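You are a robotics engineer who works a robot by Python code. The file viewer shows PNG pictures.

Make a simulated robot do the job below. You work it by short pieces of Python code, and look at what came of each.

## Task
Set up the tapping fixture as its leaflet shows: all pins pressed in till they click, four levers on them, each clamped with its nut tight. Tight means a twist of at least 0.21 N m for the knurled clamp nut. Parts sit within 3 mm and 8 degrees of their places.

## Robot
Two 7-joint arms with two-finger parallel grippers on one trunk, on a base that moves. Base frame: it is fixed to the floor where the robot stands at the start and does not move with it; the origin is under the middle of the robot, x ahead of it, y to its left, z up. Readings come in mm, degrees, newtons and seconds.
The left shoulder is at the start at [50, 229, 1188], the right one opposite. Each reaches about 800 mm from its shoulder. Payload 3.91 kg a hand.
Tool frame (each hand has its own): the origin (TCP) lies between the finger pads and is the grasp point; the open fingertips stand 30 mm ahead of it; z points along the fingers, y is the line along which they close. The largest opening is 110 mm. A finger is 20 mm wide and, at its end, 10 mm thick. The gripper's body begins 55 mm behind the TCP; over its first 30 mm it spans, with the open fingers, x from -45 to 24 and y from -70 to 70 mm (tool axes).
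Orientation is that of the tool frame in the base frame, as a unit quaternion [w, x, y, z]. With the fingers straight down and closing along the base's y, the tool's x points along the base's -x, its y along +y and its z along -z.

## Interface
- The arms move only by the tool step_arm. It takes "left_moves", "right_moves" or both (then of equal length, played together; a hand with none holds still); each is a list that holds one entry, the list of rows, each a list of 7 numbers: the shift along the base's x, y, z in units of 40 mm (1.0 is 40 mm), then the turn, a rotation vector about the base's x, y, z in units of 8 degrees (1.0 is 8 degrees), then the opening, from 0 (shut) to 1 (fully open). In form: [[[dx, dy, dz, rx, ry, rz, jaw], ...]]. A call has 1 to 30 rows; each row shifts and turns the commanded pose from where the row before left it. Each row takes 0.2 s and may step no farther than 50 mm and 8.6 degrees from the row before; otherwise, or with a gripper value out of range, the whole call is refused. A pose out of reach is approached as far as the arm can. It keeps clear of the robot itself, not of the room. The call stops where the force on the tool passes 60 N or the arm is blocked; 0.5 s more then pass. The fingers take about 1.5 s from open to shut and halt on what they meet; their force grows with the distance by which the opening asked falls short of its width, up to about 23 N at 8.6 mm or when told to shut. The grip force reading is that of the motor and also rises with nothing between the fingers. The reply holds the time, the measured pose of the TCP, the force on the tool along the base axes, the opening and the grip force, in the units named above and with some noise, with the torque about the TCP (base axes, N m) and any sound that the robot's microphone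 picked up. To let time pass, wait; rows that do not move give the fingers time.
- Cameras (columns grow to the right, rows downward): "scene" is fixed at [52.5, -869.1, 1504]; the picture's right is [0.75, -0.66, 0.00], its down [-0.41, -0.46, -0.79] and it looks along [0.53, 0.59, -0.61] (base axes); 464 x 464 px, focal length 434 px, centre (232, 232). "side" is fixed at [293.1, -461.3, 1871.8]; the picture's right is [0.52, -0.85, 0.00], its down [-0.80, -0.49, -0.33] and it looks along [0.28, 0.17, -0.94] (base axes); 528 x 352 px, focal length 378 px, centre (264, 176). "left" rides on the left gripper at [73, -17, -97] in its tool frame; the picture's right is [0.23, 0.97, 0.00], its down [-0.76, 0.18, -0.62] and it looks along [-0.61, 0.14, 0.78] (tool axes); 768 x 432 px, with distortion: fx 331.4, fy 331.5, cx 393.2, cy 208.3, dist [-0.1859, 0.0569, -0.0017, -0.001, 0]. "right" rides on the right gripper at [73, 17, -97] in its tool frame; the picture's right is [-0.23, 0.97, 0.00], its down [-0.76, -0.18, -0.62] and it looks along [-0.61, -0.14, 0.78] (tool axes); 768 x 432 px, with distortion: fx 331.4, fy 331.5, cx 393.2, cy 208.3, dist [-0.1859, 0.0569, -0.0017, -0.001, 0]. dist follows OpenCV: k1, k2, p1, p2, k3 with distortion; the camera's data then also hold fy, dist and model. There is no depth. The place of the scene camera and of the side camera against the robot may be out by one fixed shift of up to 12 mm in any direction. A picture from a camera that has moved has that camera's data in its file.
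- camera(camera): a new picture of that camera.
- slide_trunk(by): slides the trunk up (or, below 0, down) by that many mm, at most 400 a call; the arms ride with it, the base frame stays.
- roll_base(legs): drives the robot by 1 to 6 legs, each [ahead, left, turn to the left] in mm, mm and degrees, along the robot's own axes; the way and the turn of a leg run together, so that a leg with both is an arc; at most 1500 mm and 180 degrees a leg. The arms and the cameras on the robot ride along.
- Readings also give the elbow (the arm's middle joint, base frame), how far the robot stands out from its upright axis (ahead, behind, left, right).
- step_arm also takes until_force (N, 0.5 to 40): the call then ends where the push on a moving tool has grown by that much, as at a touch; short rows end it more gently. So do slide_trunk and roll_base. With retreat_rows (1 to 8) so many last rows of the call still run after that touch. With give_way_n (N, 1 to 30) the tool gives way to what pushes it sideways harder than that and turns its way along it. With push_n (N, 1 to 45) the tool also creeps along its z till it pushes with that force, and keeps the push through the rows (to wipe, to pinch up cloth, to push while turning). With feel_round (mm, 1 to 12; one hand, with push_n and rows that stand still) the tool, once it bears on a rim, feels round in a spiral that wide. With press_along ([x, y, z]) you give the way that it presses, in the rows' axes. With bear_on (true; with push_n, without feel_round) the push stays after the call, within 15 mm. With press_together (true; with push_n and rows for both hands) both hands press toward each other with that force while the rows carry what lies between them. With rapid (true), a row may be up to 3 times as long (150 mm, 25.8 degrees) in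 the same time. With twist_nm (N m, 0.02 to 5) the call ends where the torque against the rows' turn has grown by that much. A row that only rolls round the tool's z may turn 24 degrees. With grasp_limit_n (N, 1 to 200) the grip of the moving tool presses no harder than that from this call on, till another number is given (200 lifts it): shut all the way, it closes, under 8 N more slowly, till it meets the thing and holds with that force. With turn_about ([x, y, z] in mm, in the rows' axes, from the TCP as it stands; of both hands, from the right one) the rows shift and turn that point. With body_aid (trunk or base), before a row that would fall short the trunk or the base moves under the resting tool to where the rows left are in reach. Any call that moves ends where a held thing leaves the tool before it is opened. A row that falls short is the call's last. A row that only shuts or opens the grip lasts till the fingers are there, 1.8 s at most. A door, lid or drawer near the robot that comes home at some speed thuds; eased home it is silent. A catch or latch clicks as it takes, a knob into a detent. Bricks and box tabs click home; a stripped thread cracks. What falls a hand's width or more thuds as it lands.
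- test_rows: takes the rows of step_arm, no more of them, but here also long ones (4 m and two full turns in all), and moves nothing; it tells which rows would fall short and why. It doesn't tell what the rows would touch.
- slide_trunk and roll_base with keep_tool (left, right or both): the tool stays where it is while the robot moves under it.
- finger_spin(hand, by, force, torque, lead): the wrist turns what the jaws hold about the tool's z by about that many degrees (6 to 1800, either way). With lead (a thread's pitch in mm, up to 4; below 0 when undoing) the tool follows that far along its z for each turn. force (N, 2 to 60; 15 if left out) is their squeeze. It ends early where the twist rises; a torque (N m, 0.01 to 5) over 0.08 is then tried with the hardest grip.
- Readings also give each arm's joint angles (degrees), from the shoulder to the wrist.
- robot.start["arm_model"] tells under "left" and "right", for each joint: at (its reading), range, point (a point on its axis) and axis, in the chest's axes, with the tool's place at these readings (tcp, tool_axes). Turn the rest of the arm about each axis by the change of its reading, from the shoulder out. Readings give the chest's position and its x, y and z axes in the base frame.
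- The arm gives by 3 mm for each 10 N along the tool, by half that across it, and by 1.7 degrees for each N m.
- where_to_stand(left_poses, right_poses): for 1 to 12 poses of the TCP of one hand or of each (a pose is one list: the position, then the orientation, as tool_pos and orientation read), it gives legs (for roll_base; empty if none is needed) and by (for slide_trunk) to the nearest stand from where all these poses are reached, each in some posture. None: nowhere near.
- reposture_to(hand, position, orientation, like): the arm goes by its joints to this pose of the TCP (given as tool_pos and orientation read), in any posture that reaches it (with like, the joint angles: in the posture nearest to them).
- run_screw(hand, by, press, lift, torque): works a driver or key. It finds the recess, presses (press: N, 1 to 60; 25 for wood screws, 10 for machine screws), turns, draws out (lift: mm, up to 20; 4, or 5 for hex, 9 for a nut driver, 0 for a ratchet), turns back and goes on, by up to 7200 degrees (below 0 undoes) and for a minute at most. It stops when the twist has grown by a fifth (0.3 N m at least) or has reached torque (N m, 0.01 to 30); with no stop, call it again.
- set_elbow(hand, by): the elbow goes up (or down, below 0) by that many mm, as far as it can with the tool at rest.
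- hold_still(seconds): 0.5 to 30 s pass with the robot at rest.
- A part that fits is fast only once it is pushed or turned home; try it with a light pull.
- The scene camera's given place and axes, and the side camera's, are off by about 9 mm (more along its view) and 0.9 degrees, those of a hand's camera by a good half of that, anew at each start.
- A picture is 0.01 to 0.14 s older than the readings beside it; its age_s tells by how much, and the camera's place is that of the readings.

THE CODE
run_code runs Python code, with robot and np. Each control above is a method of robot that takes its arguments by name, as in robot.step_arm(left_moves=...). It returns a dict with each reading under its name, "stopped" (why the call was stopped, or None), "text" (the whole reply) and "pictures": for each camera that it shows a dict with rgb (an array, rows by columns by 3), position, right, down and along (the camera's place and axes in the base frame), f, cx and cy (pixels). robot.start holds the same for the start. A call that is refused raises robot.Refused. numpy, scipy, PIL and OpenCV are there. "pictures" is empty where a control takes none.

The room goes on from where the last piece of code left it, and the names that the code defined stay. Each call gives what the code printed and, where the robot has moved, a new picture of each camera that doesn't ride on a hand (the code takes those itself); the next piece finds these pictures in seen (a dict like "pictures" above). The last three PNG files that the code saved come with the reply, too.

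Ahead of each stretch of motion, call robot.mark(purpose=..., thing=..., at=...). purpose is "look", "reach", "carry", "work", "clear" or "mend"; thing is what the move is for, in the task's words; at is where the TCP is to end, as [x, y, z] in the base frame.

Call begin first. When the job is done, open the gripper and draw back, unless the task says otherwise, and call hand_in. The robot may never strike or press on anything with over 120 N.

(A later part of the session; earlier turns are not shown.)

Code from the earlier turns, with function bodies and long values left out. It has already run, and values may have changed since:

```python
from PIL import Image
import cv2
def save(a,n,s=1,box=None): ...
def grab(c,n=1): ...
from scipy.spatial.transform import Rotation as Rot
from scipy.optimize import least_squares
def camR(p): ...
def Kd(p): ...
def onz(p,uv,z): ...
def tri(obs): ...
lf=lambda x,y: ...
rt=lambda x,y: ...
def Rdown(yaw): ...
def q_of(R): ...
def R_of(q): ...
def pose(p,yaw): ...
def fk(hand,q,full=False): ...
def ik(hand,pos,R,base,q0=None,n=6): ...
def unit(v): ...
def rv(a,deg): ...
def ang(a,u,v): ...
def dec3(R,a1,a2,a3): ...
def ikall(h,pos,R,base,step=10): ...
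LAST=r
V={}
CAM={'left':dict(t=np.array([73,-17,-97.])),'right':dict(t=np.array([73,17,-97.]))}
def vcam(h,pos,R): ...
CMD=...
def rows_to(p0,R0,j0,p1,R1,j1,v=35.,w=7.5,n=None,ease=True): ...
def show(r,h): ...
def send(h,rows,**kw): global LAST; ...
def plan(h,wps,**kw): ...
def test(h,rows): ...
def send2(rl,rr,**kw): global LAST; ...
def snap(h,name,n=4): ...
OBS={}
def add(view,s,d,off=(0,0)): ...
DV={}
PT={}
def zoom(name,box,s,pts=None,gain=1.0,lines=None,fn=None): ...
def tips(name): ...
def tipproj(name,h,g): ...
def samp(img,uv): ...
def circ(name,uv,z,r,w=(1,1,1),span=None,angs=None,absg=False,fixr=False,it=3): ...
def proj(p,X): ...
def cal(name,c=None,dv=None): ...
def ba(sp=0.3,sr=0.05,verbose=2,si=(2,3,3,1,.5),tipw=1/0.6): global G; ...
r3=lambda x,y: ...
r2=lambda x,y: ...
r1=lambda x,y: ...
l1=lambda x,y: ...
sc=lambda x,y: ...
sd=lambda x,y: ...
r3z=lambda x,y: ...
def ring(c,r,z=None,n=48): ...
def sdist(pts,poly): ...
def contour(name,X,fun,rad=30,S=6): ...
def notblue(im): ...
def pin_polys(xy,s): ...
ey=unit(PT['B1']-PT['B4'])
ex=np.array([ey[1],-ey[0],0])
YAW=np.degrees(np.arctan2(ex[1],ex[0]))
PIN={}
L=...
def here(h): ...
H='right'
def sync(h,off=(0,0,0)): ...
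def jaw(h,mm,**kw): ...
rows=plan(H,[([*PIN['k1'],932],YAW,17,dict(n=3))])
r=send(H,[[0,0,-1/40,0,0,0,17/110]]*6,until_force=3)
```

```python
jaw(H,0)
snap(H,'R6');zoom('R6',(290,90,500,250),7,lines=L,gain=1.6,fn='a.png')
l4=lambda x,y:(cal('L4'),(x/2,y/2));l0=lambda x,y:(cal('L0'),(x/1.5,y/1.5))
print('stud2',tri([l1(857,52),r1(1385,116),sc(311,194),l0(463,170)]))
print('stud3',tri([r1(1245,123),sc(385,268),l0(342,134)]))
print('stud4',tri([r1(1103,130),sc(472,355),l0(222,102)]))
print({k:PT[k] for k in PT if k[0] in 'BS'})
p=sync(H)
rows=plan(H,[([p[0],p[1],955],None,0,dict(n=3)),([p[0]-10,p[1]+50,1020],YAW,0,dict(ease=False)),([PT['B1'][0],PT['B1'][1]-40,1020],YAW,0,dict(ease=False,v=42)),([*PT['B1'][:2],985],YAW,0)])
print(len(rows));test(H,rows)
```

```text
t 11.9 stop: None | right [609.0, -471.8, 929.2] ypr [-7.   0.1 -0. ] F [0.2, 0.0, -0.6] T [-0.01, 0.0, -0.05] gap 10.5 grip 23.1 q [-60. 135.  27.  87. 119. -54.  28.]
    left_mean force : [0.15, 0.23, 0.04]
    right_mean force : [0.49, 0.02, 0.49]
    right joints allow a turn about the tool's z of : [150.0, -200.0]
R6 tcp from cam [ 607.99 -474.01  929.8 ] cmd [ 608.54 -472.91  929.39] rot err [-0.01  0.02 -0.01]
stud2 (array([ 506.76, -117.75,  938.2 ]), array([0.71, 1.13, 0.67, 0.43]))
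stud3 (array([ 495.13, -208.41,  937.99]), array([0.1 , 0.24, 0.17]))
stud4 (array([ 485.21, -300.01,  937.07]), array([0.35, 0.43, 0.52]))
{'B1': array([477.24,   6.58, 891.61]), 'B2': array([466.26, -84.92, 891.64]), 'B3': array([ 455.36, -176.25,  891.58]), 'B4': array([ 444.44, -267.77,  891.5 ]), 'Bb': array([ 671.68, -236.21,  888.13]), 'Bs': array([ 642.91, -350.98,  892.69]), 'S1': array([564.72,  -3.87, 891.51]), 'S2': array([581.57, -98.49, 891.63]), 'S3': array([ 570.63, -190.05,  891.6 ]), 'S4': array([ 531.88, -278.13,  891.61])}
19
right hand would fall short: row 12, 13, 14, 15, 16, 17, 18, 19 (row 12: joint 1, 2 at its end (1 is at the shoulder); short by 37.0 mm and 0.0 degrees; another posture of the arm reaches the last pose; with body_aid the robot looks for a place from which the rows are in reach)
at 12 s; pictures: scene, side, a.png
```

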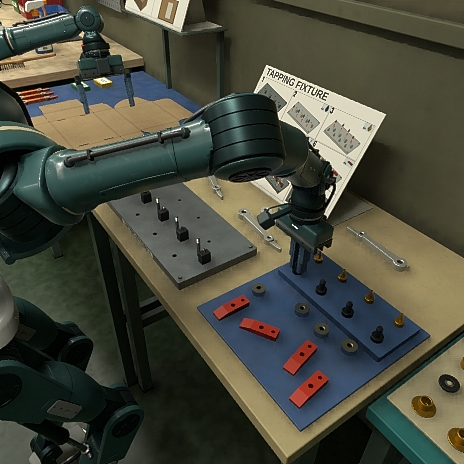

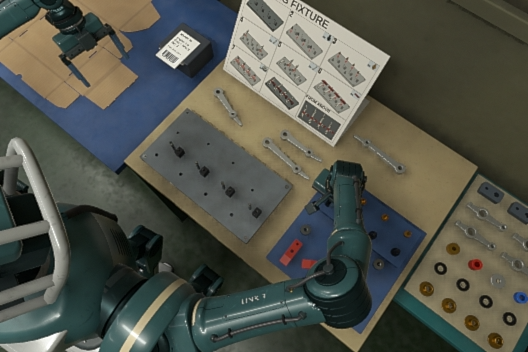

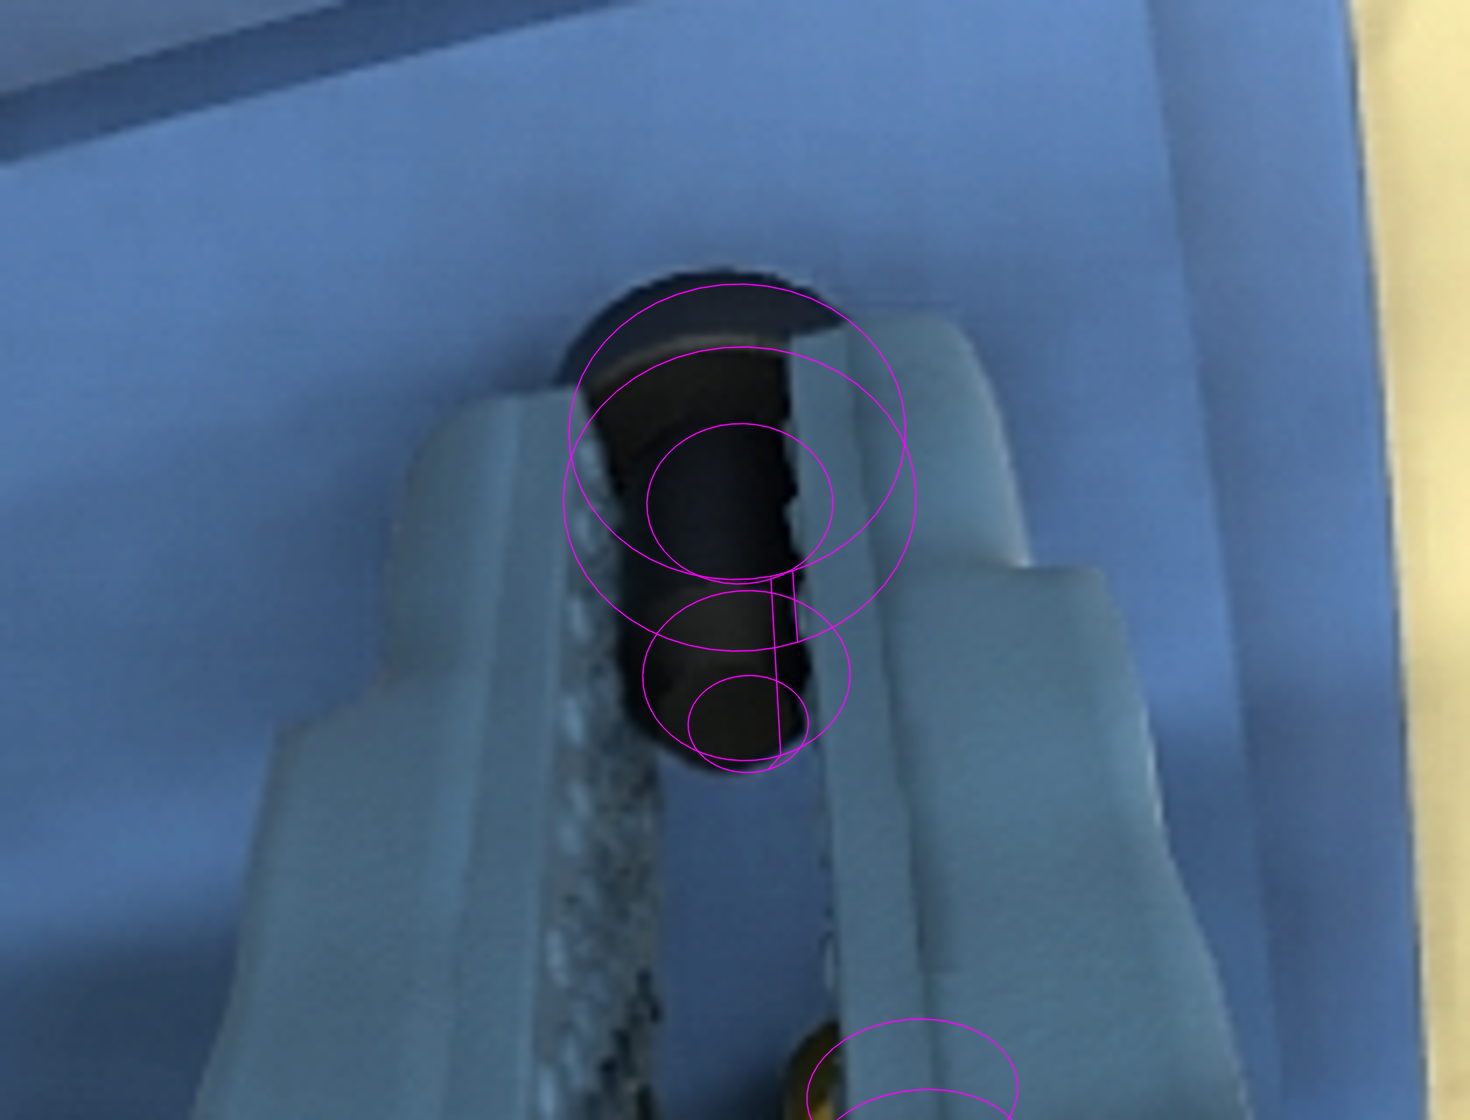

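```python
BASE=(115,-105,0,1188)
def simpath(h,q0,q1,n=10):
    for t in np.linspace(0,1,n+1):
        q=np.array(q0)*(1-t)+np.array(q1)*t;T,A,pp=fk(h,q,True);o=np.array([BASE[0],BASE[1],BASE[3]])
        print(round(t,1),(T+o).round(),A[:,2],'elbow',(pp[3]+o).round())
o,d=ikall(H,[609,-473,1000],Rdown(YAW),BASE,5);q0=min(o,key=lambda s:abs(s[1]-LAST['right_joint angles']).sum())[1];print(q0)
for tgt in ([477,6.6,1030],[480,-200,1040],[444,-268,1030]):
    o,d=ikall(H,tgt,Rdown(YAW),BASE,5);o=[s for s in o if s[1][5]<0 and s[1][0]>0]
    print(tgt)
    for s in o[:8]: print('  ',round(s[0]),s[1].round(),s[2].round())
    simpath(H,q0,o[0][1])
```

```text
[-50.33 134.04  28.01  88.39 120.78 -63.17  26.89]
[477, 6.6, 1030]
   19 [ 95.  -4. -90.  89.  95. -90. 100.] [ 472. -294. 1217.]
   19 [ 99.  -4. -93.  89.  99. -87.  99.] [ 469. -294. 1235.]
   19 [ 92.  -4. -86.  89.  92. -94. 100.] [ 473. -293. 1200.]
   19 [102.  -4. -96.  89. 103. -83.  98.] [ 466. -292. 1252.]
   18 [ 106.   -5. -100.   89.  106.  -80.   98.] [ 462. -290. 1268.]
   18 [ 109.   -5. -103.   89.  110.  -76.   96.] [ 456. -286. 1284.]
   18 [ 89.  -4. -83.  89.  88. -97. 100.] [ 473. -292. 1183.]
   17 [ 113.   -6. -106.   89.  114.  -73.   95.] [ 450. -282. 1300.]
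0.0 [ 609. -473. 1000.] [ 0.  0. -1.] elbow [ 347. -550. 1316.]
0.1 [ 569. -575. 1020.] [ 0.06  0.03 -1.  ] elbow [ 275. -599. 1308.]
0.2 [ 523. -622.  998.] [ 0.09  0.15 -0.98] elbow [ 216. -631. 1264.]
0.3 [ 498. -612.  949.] [ 0.11  0.32 -0.94] elbow [ 186. -644. 1198.]
0.4 [ 505. -549.  902.] [ 0.1   0.51 -0.86] elbow [ 193. -637. 1125.]
0.5 [ 534. -447.  882.] [ 0.02  0.65 -0.76] elbow [ 234. -611. 1066.]
0.6 [ 561. -326.  898.] [-0.11  0.72 -0.69] elbow [ 300. -568. 1034.]
0.7 [ 567. -206.  939.] [-0.25  0.67 -0.7 ] elbow [ 373. -510. 1039.]
0.8 [ 546. -105.  984.] [-0.32  0.52 -0.8 ] elbow [ 435. -443. 1078.]
0.9 [ 510.  -33. 1017.] [-0.24  0.27 -0.93] elbow [ 470. -369. 1143.]
1.0 [ 477.    7. 1030.] [ 0.  0. -1.] elbow [ 472. -294. 1217.]
[480, -200, 1040]
   25 [ 126.   28. -121.  119.  113.  -66.   84.] [ 399. -467. 1343.]
   25 [ 121.   30. -116.  119.  110.  -70.   85.] [ 406. -476. 1324.]
   25 [ 117.   32. -111.  119.  107.  -75.   87.] [ 411. -483. 1304.]
   25 [ 112.   33. -106.  119.  105.  -79.   88.] [ 417. -489. 1284.]
   25 [ 107.   34. -100.  119.  102.  -83.   89.] [ 421. -493. 1263.]
   25 [102.  35. -95. 119. 100. -87.  90.] [ 425. -495. 1241.]
   23 [ 97.  35. -89. 119.  97. -92.  91.] [ 428. -496. 1219.]
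   22 [ 130.   26. -125.  119.  117.  -62.   82.] [ 392. -456. 1361.]
0.0 [ 609. -473. 1000.] [ 0.  0. -1.] elbow [ 347. -550. 1316.]
0.1 [ 570. -559. 1031.] [ 0.07  0.02 -1.  ] elbow [ 276. -590. 1325.]
0.2 [ 528. -596. 1024.] [ 0.13  0.13 -0.98] elbow [ 216. -620. 1299.]
0.3 [ 506. -583.  995.] [ 0.18  0.29 -0.94] elbow [ 182. -638. 1250.]
0.4 [ 510. -525.  969.] [ 0.19  0.47 -0.87] elbow [ 181. -644. 1193.]
0.5 [ 527. -438.  964.] [ 0.14  0.61 -0.78] elbow [ 214. -638. 1148.]
0.6 [ 537. -342.  981.] [ 0.04  0.69 -0.72] elbow [ 268. -621. 1128.]
0.7 [ 528. -255. 1008.] [-0.09  0.67 -0.74] elbow [ 330. -593. 1142.]
0.8 [ 504. -197. 1028.] [-0.16  0.53 -0.83] elbow [ 381. -557. 1189.]
0.9 [ 483. -178. 1034.] [-0.13  0.3  -0.95] elbow [ 407. -514. 1261.]
1.0 [ 480. -200. 1040.] [ 0.  0. -1.] elbow [ 399. -467. 1343.]
[444, -268, 1030]
   13 [ 130.   43. -127.  131.  108.  -67.   82.] [ 355. -532. 1332.]
   13 [ 125.   45. -121.  131.  106.  -71.   84.] [ 360. -542. 1311.]
   13 [ 119.   47. -115.  131.  103.  -76.   85.] [ 364. -549. 1290.]
   13 [ 113.   49. -108.  131.  101.  -80.   86.] [ 368. -555. 1267.]
   13 [ 106.   50. -100.  131.   99.  -85.   87.] [ 372. -559. 1244.]
   13 [ 99.  51. -93. 131.  97. -89.  87.] [ 375. -561. 1221.]
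   13 [ 92.  50. -85. 131.  95. -94.  88.] [ 378. -560. 1198.]
   13 [ 85.  50. -78. 131.  93. -99.  88.] [ 380. -558. 1174.]
0.0 [ 609. -473. 1000.] [ 0.  0. -1.] elbow [ 347. -550. 1316.]
0.1 [ 568. -554. 1032.] [ 0.06 -0.   -1.  ] elbow [ 278. -586. 1331.]
0.2 [ 522. -591. 1030.] [ 0.1   0.08 -0.99] elbow [ 217. -614. 1313.]
0.3 [ 494. -582. 1006.] [ 0.14  0.22 -0.97] elbow [ 179. -633. 1272.]
0.4 [ 489. -532.  980.] [ 0.15  0.38 -0.91] elbow [ 170. -643. 1221.]
0.5 [ 497. -456.  971.] [ 0.12  0.52 -0.85] elbow [ 190. -643. 1178.]
0.6 [ 502. -372.  981.] [ 0.04  0.59 -0.8 ] elbow [ 234. -635. 1155.]
0.7 [ 493. -299. 1000.] [-0.05  0.58 -0.81] elbow [ 286. -619. 1161.]
0.8 [ 473. -253. 1015.] [-0.11  0.47 -0.88] elbow [ 333. -595. 1198.]
0.9 [ 453. -242. 1022.] [-0.09  0.26 -0.96] elbow [ 359. -566. 1259.]
1.0 [ 444. -268. 1030.] [ 0.  0. -1.] elbow [ 356. -532. 1332.]
at 12 s; pictures: none, as the robot has not moved
```

```python
robot.mark(purpose='carry',thing='black pin',at=[*PT['B4'][:2],931])
p=sync(H)
send(H,plan(H,[([p[0],p[1],953],None,0,dict(n=3)),([590,-462,1065],YAW,0,dict(ease=False,v=40))]))
snap(H,'R7');zoom('R7',(250,20,540,250),5,gain=1.6,fn='a.png')
simpath(H,LAST['right_joint angles'],[115,49,-108,131,103,-82,86])
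```

```text
t 13.6 stop: None | right [589.2, -460.5, 1064.1] ypr [-7.   0.1 -0. ] F [0.4, 0.1, -1.0] T [0.02, 0.01, -0.02] gap 10.5 grip 22.3 q [-40. 133.  28.  93. 122. -71.  30.]
    right joints allow a turn about the tool's z of : [150.0, -210.0]
R7 tcp from cam [ 588.5  -462.1  1064.46] cmd [ 590. -462. 1065.] rot err [-0.13  0.17 -0.18]
0.0 [ 589. -461. 1065.] [-0. -0. -1.] elbow [ 318. -555. 1344.]
0.1 [ 550. -528. 1081.] [ 0.04  0.01 -1.  ] elbow [ 257. -587. 1343.]
0.2 [ 510. -561. 1072.] [ 0.06  0.08 -0.99] elbow [ 206. -612. 1320.]
0.3 [ 483. -559. 1048.] [ 0.07  0.2  -0.98] elbow [ 174. -631. 1279.]
0.4 [ 474. -527. 1022.] [ 0.07  0.32 -0.94] elbow [ 166. -641. 1233.]
0.5 [ 476. -472. 1006.] [ 0.04  0.42 -0.91] elbow [ 182. -644. 1191.]
0.6 [ 480. -407. 1004.] [-0.01  0.48 -0.88] elbow [ 217. -639. 1164.]
0.7 [ 478. -345. 1013.] [-0.07  0.46 -0.89] elbow [ 263. -627. 1158.]
0.8 [ 467. -298. 1024.] [-0.11  0.36 -0.93] elbow [ 310. -609. 1176.]
0.9 [ 454. -272. 1033.] [-0.09  0.2  -0.98] elbow [ 347. -584. 1217.]
1.0 [ 444. -274. 1040.] [-0.   -0.03 -1.  ] elbow [ 365. -555. 1274.]
at 14 s; pictures: scene, side, a.png
```

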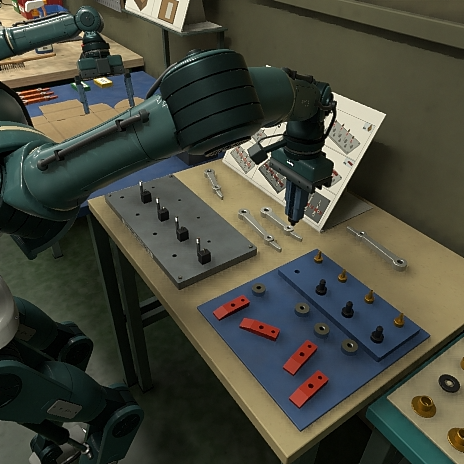

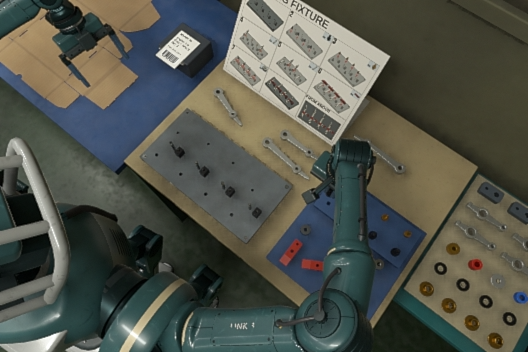

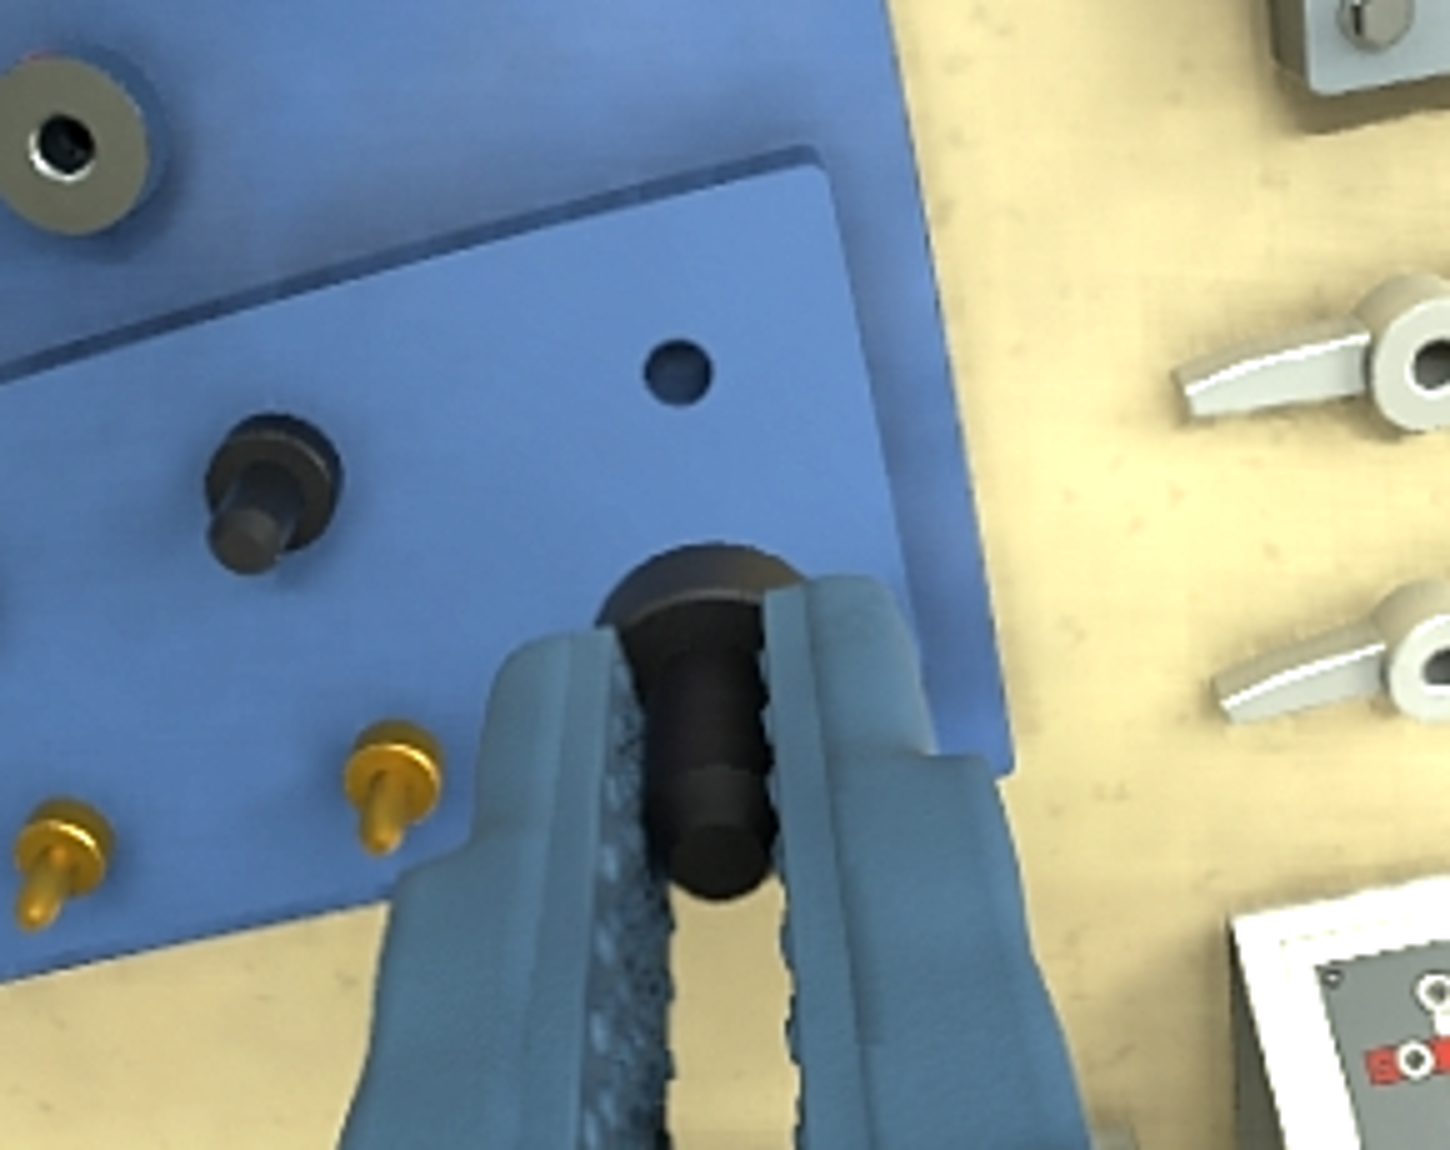

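```python
V['SC7']=dict(grab('scene',4),hand='scene')
tgt=np.r_[PT['B4'][:2]-1.0*ex[:2],1030]
r=robot.reposture_to(hand=H,position=list(map(float,tgt)),orientation=list(map(float,q_of(Rdown(YAW)))),like=[113,49,-108,131,101,-80,86]);LAST=r;show(r,H)
CMD[H]['p']=tgt.copy();CMD[H]['R']=Rdown(YAW)
snap(H,'R8')
send(H,plan(H,[([*tgt[:2],960],YAW,0)]));snap(H,'R9');snap('left','L9')
HL=[ring(PT[k],5 if k[0]=='B' else 4) for k in ('B1','B2','B3','B4','S1','S2','S3','S4')]
zoom('R8',(0,0,768,300),2,lines=HL,fn='a.png');zoom('R9',(0,0,768,300),2,lines=HL,fn='b.png')
p=V['R7']['tcp'];zoom('SC7',(270,195,320,245),14,pts=[p+[0,0,-z] for z in (30,40,50,60)],gain=1.6,fn='c.png');
```

```text
Traceback (most recent call last):
  File "code23", line 4, in <module>
    r=robot.reposture_to(hand=H,position=list(map(float,tgt)),orientation=list(map(float,q_of(Rdown(YAW)))),like=[113,49,-108,131,101,-80,86]);LAST=r;show(r,H)
Refused: it found no way there; nothing moved
at 14 s; pictures: scene, side
```

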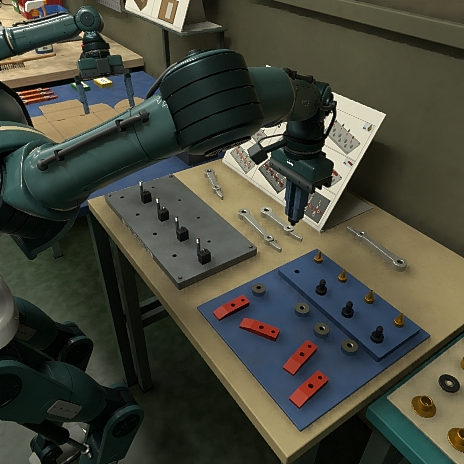

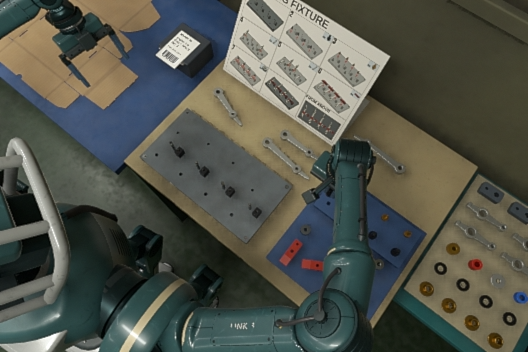

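```python
def minz(h,q0,q1):
    return min(fk(h,np.array(q0)*(1-t)+np.array(q1)*t)[0][2] for t in np.linspace(0,1,15))+BASE[3]
done=False
for tg in ([*tgt[:2],1010],[*tgt[:2],1050],[470,-300,1030],[500,-330,1040],[540,-390,1050]):
    o,d=ikall(H,tg,Rdown(YAW),BASE,10);o=[s for s in o if s[1][5]<0 and s[1][0]>60 and s[1][2]<0]
    for s in o[:6]:
        mz=minz(H,LAST['right_joint angles'],s[1])
        if mz<990: continue
        try:
            r=robot.reposture_to(hand=H,position=list(map(float,tg)),orientation=list(map(float,q_of(Rdown(YAW)))),like=list(map(float,s[1])))
            done=True;print('ok',tg,s[1],mz);break
        except robot.Refused as e: print('no',np.round(tg),s[1].round(),round(mz),e)
    if done: break
if done:
    LAST=r;show(r,H);CMD[H]['p']=np.array(tg,float);CMD[H]['R']=Rdown(YAW);snap(H,'R8')
    HL=[ring(PT[k],5 if k[0]=='B' else 4) for k in ('B1','B2','B3','B4','S1','S2','S3','S4')]
    zoom('R8',(0,0,768,300),2,lines=HL,fn='a.png')
p=V['R7']['tcp'];zoom('SC7',(270,195,320,245),14,pts=[p+[0,0,-z] for z in (30,40,50,60)],gain=1.6,fn='c.png');
```

```text
no [ 443. -268. 1050.] [ 134.   43. -127.  131.  112.  -68.   80.] 1014 it found no way there; nothing moved
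no [ 443. -268. 1050.] [ 123.   47. -115.  131.  107.  -77.   84.] 1013 it found no way there; nothing moved
no [ 443. -268. 1050.] [ 110.   50. -100.  131.  103.  -86.   86.] 1011 it found no way there; nothing moved
no [ 443. -268. 1050.] [ 96.  50. -85. 131.  99. -95.  88.] 1008 it found no way there; nothing moved
ok [np.float64(443.4440929831929), np.float64(-267.65014496080437), 1050] [  82.81   48.37  -70.62  130.7    95.56 -103.71   89.  ] 1003.6335290319474
t 18.5 stop: None | right [443.2, -267.5, 1050.0] ypr [-6.7  0.   0. ] F [0.1, 0.4, 0.0] T [0.01, -0.01, 0.02] gap 10.5 grip 23.1 q [  82.   48.  -70.  131.   95. -104.   89.]
R8 tcp from cam [ 442.9  -268.86 1049.94] cmd [ 443.44 -267.65 1050.  ] rot err [-0.02  0.22  0.02]
at 19 s; pictures: scene, side, a.png, c.png
```

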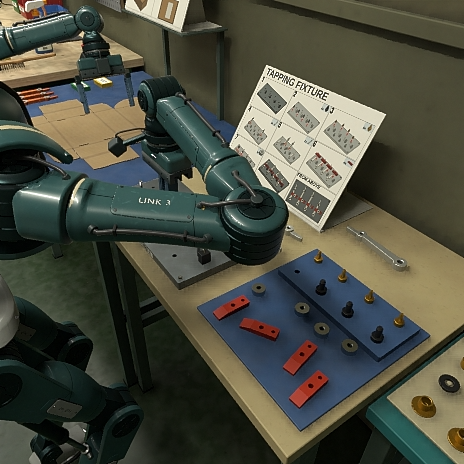

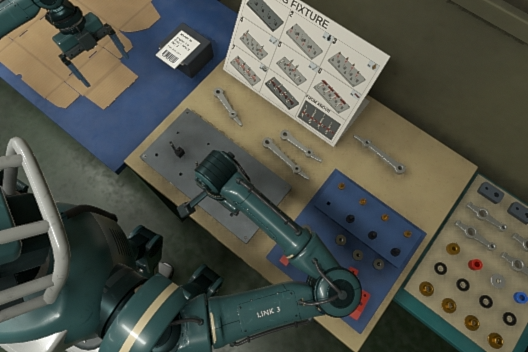

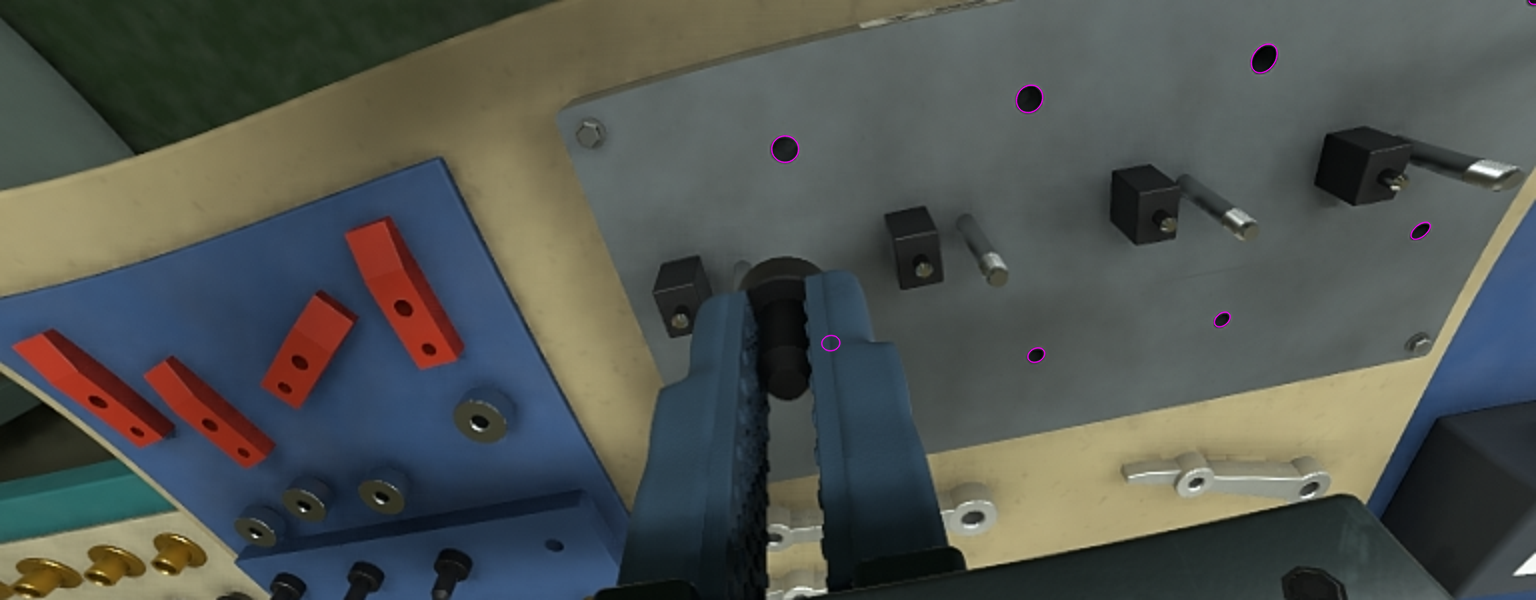

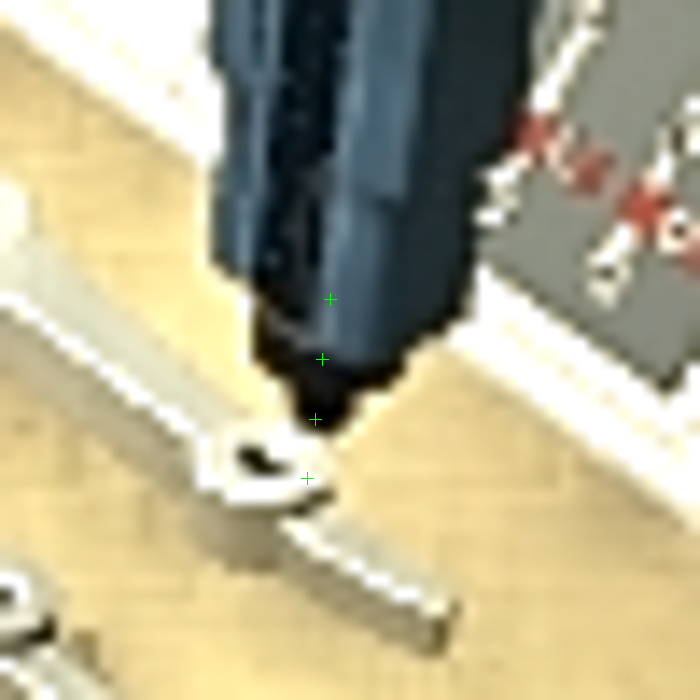

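```python
GONE=set()
def spec(k):
    if k[0]=='B' and k[1].isdigit(): return dict(r=5.0,span=2.5)
    if k[0]=='S' and k[1].isdigit(): return dict(r=3.95,span=2.5)
    if k[0]=='N': return dict(r=13.3,w=(-1,0,1),span=3)
    if k[0]=='c': return dict(r=4.4 if k[2]=='m' else 3.45,w=(1,0,0),span=2.5)
def observe(name,keys=None):
    c=cal(name);got=[]
    for k in keys or PT:
        a=spec(k)
        if a is None or k in GONE: continue
        if unit(PT[k]-c['position'])@c['along']<0.5: continue
        u=proj(c,ring(PT[k],a['r']+2,n=8));hh,ww=V[name]['rgb'].shape[:2]
        if u.min()<1 or u[:,0].max()>ww-1 or u[:,1].max()>hh-1: continue
        try: uv,X,r,e=circ(name,proj(c,PT[k])[0],PT[k][2],**a)
        except Exception: continue
        if abs(r-a['r'])<0.4 and e<0.14 and np.linalg.norm(X-PT[k])<2.5: OBS[name,k]=uv;got.append(k)
    return got
def locate(name,keys=None):
    got=observe(name,keys);p=V[name]
    if not got: print('no features');return (p['tcp']+p['meas'])/2
    X=np.array([PT[k] for k in got]);U=np.array([OBS[name,k] for k in got]);m=(p['meas']-p['tcp'])/2
    s=least_squares(lambda d:np.r_[(proj(cal(name,None,d),X)-U).ravel()/0.15,(d[:3]-m)/0.5,d[3:]/0.05],np.zeros(6),loss='soft_l1',f_scale=2)
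    DV[name]=s.x;print(name,got,'true tcp',p['tcp']+s.x[:3],'dv',s.x,'max px',abs(s.fun[:-6]).max().round(2)*0.15)
    return p['tcp']+s.x[:3]
def pin_in_hand(name,rc,dz=39.3):
    p=V[name];d=DV.get(name,np.zeros(6));t=p['tcp']+d[:3];X=t+p['Rt']@[0,0,dz];c=cal(name)
    a0=np.degrees(np.arctan2(*(c['position']-X)[1::-1]))
    uv,Y,r,e=circ(name,proj(c,X)[0],X[2],rc,absg=True,span=2.5,angs=a0+np.arange(-45,46,3),fixr=True)
    print('collar',Y,'offset',Y-t,'res',round(e,2));return Y-t
locate('R8');locate('R7');pin_in_hand('R7',11);pin_in_hand('R8',11)
send(H,plan(H,[([*tgt[:2],970],YAW,0)]));snap(H,'R9');snap('left','L9')
t=locate('R9');o=pin_in_hand('R9',11);print('err',(t+o-PT['B4'])[:2])
zoom('R9',(250,20,540,250),5,lines=HL+[ring(t+o,11)],gain=1.5,fn='a.png');zoom('L9',(280,160,460,290),8,gain=1.5,fn='b.png');
```

```text
R8 ['B2', 'B3', 'B4', 'S1', 'S2', 'S3', 'c1h', 'c1m', 'c2h', 'c2m', 'c3h', 'c3m', 'c4h', 'c4m'] true tcp [ 442.78 -268.6  1049.86] dv [-0.12  0.26 -0.08 -0.02  0.01  0.03] max px 0.147
R7 ['N2', 'N3', 'c3h'] true tcp [ 589.63 -461.3  1064.31] dv [ 1.13  0.79 -0.15  0.   -0.02  0.01] max px 0.069
collar [ 590.15 -461.26 1025.01] offset [  0.52   0.04 -39.3 ] res 0.04
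collar [ 443.16 -268.51 1010.57] offset [  0.38   0.08 -39.3 ] res 0.04
t 19.8 stop: None | right [444.3, -267.6, 970.4] ypr [-6.8  0.   0.1] F [-0.2, -0.2, -0.5] T [0.05, -0.01, 0.0] gap 10.5 grip 23.2 q [ 76.  50. -80. 132.  82. -95.  87.]
    right joints allow a turn about the tool's z of : [80.0, -260.0]
R9 tcp from cam [ 443.08 -269.52  970.66] cmd [ 443.44 -267.65  970.  ] rot err [-0.03  0.13  0.07]
L9 tcp from cam [ 569.93  191.5  1075.71] cmd [ 570.  190. 1075.] rot err [-0.06 -0.06  0.31]
R9 ['B2', 'B3', 'B4', 'S2', 'S3', 'c1h', 'c1m', 'c2h', 'c2m', 'c3m'] true tcp [ 443.02 -268.67  970.3 ] dv [-0.06  0.85 -0.36  0.04  0.02 -0.07] max px 0.165
collar [ 443.42 -268.55  931.  ] offset [  0.39   0.12 -39.3 ] res 0.06
err [-1.02 -0.78]
at 20 s; pictures: scene, side, a.png, b.png
```

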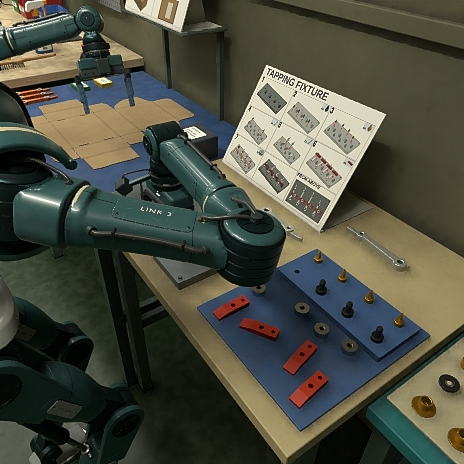

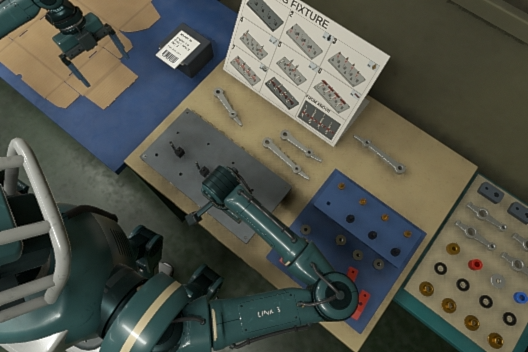

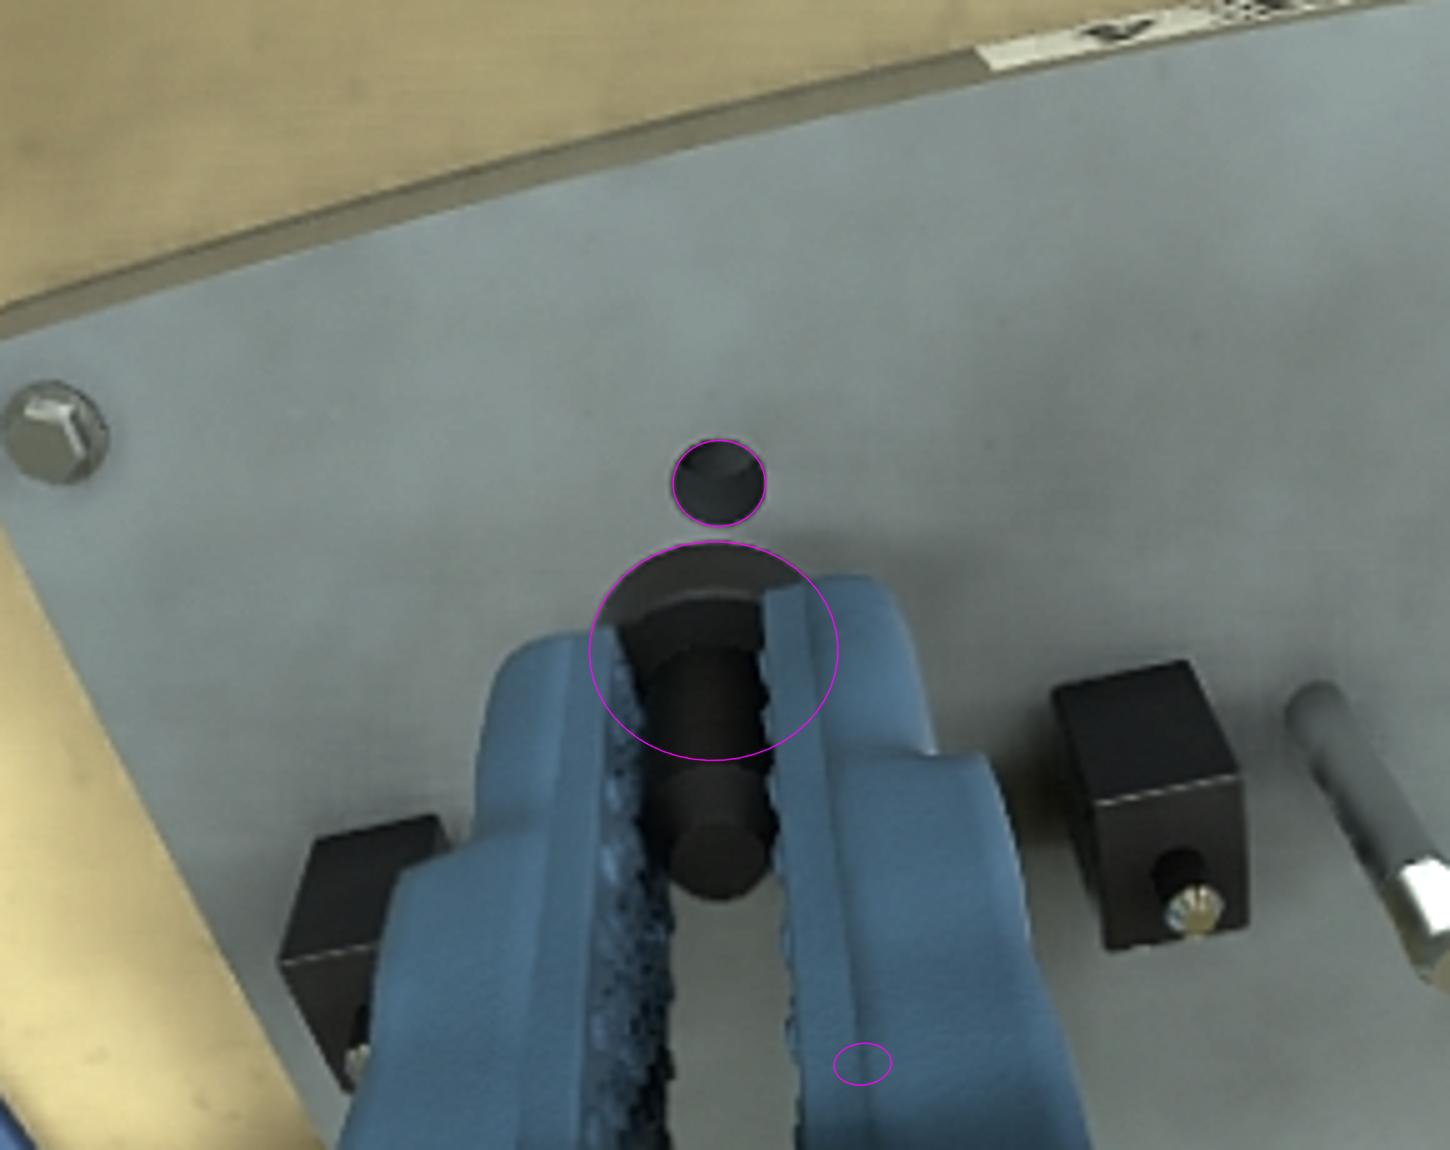

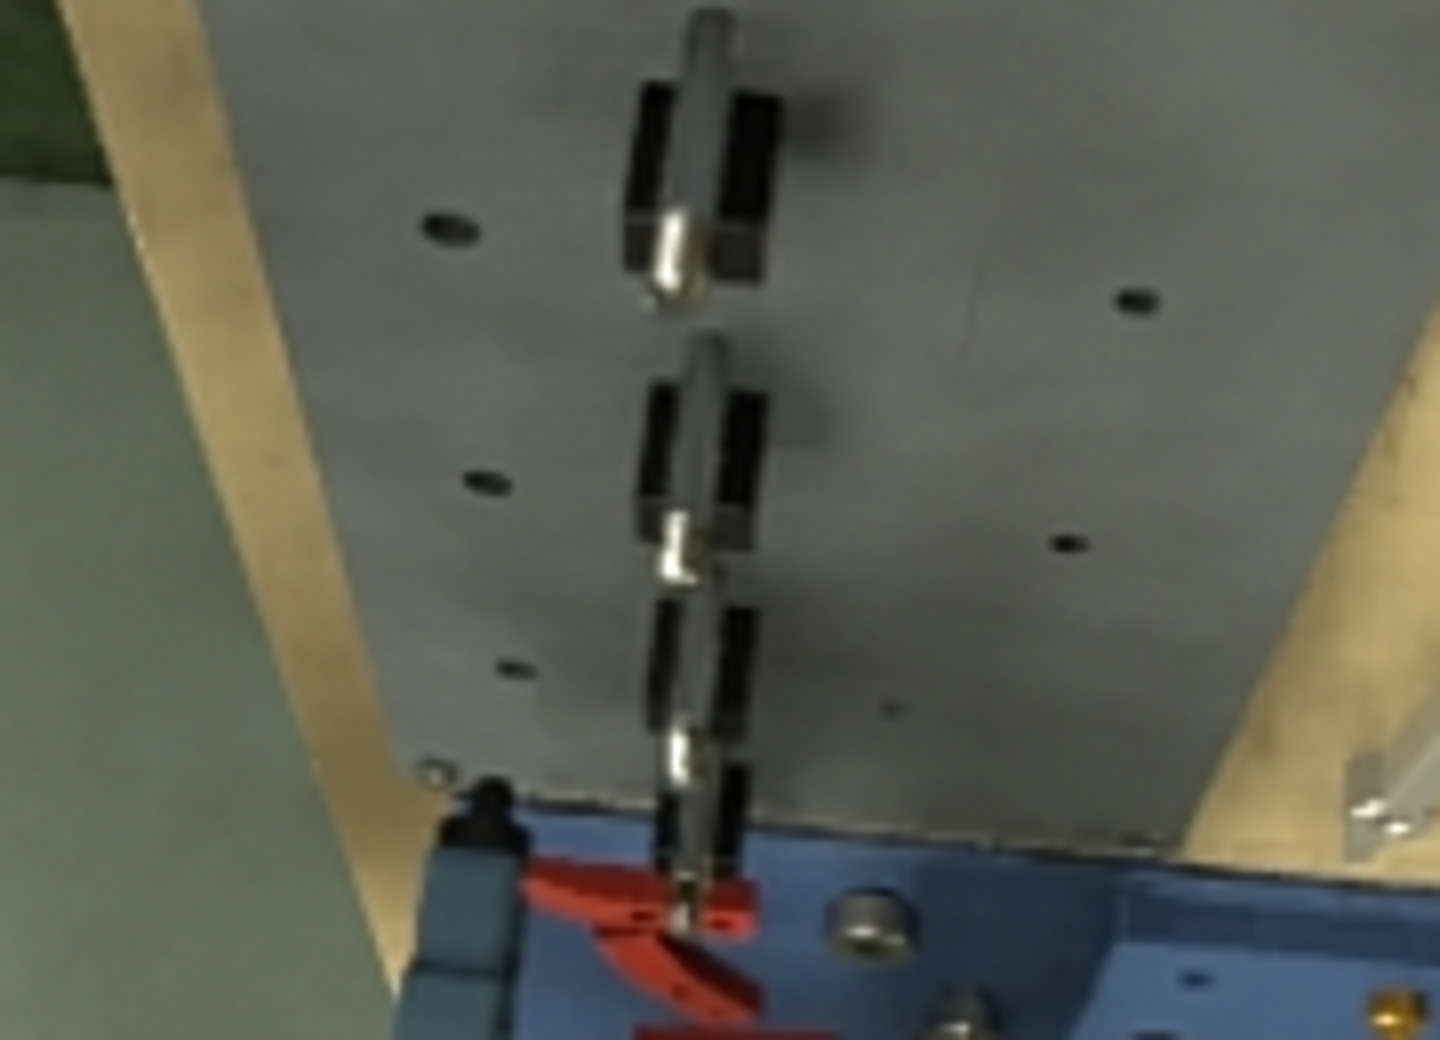

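```python
CMD[H]['p']=t.copy()
xy=(PT['B4']-o)[:2]
send(H,plan(H,[([*xy,947],YAW,0,dict(n=3))]))
robot.mark(purpose='work',thing='black pin',at=[*xy,931])
r=send(H,[[0,0,-2/40,0,0,0,0]]*10,until_force=8);print(sync(H))
snap(H,'R10');locate('R10');pin_in_hand('R10',11)
zoom('R10',(250,20,540,250),5,lines=HL,gain=1.5,fn='a.png');
```

```text
t 20.8 stop: None | right [444.4, -265.4, 947.5] ypr [-6.7  0.1  0.1] F [0.0, 0.7, 0.1] T [0.03, 0.03, -0.01] gap 10.5 grip 22.3 q [ 73.  50. -82. 131.  78. -93.  86.]
    right joints allow a turn about the tool's z of : [90.0, -260.0]
t 23.1 stop: stopped in row 9 (right hand): the force on the tool changed by as much as was asked; the commanded pose now lies on the row's line, as far along as the tool got | right [443.7, -268.4, 935.2] ypr [-6.7  0.   0. ] F [0.2, -0.3, -0.6] T [0.01, 0.0, 0.01] gap 10.5 grip 23.2 q [ 71.  50. -83. 130.  76. -92.  86.]
    right joints allow a turn about the tool's z of : [90.0, -260.0]
    stopped in row 9 (right hand) : the force on the tool changed by as much as was asked; the commanded pose now lies on the row's line, as far along as the tool got
[ 443.15 -268.37  935.39]
R10 tcp from cam [ 442.59 -268.34  935.57] cmd [ 443.15 -268.37  935.39] rot err [-0.01  0.1  -0.03]
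R10 ['B3', 'S2', 'c1h', 'c1m', 'c2h', 'c2m', 'c3h'] true tcp [ 443.93 -267.98  935.35] dv [ 1.34  0.37 -0.22  0.03  0.01 -0.06] max px 0.1605
collar [ 444.28 -267.88  896.05] offset [  0.35   0.1  -39.3 ] res 0.05
at 23 s; pictures: scene, side, a.png
```

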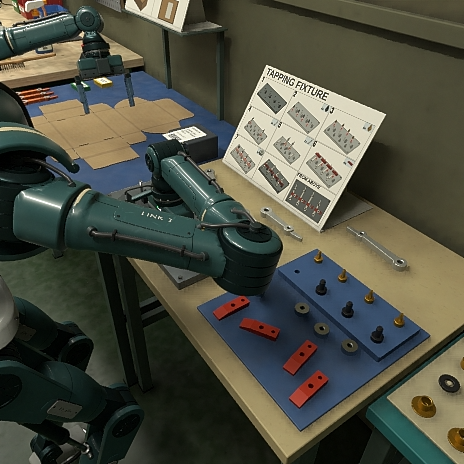

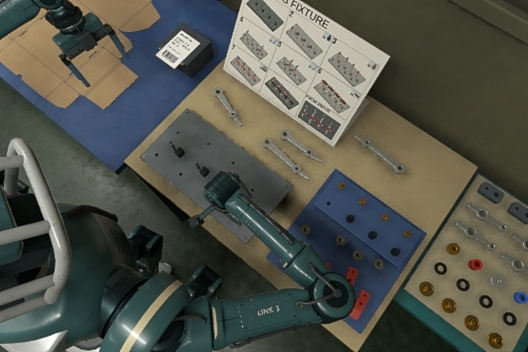

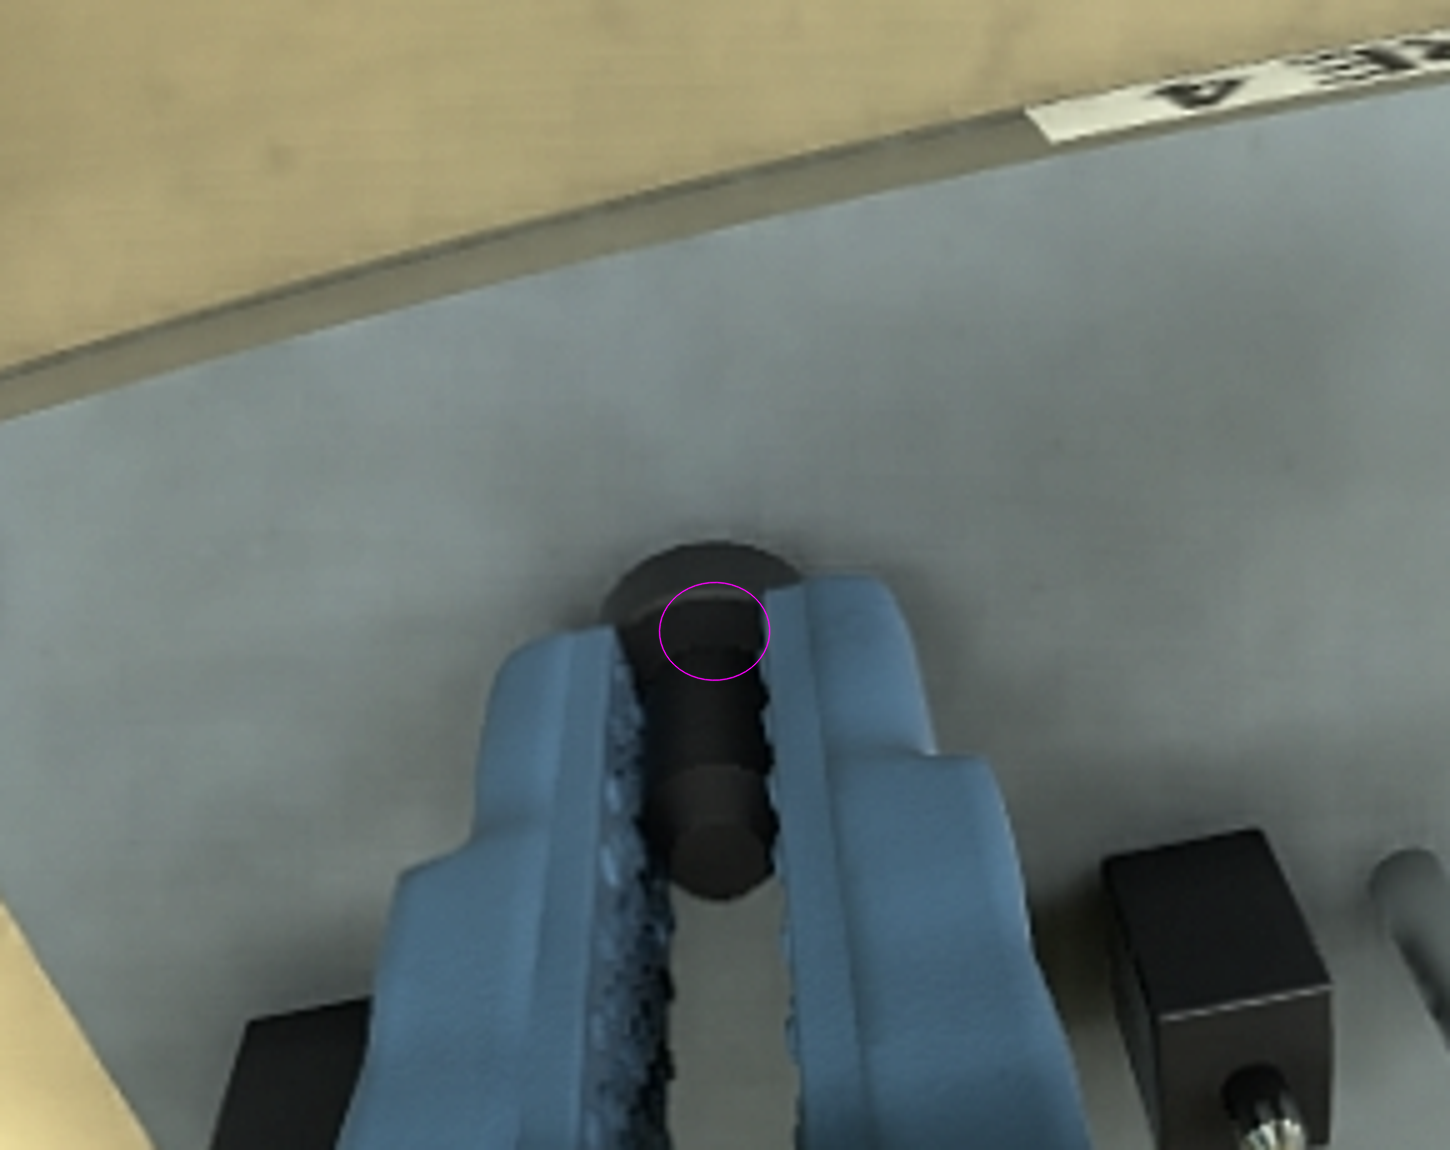

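```python
r=send(H,[[0,0,-2/40,0,0,0,0]]*9,until_force=35);print(sync(H))
snap(H,'R11');locate('R11');pin_in_hand('R11',11)
zoom('R11',(250,20,540,250),5,lines=HL,gain=1.5,fn='a.png');
```

```text
t 25.1 stop: None | right [444.0, -265.9, 931.7] ypr [-6.8 -0.2 -0.1] F [-3.5, -4.7, 31.7] T [-0.06, 0.23, -0.01] gap 10.5 grip 22.3 q [ 71.  50. -84. 130.  75. -92.  86.]
    right joints allow a turn about the tool's z of : [90.0, -260.0]
    heard : snap
[ 443.59 -266.82  931.49]
R11 tcp from cam [ 443.18 -267.73  931.28] cmd [ 443.59 -266.82  931.49] rot err [0.01 0.06 0.01]
R11 ['B3', 'S2', 'c1h', 'c1m', 'c2h', 'c2m', 'c3h'] true tcp [ 443.75 -267.86  930.93] dv [ 0.57 -0.12 -0.36  0.08  0.02 -0.01] max px 0.129
collar [ 444.38 -267.89  891.63] offset [  0.63  -0.04 -39.3 ] res 0.04
at 25 s; pictures: scene, side, a.png
```

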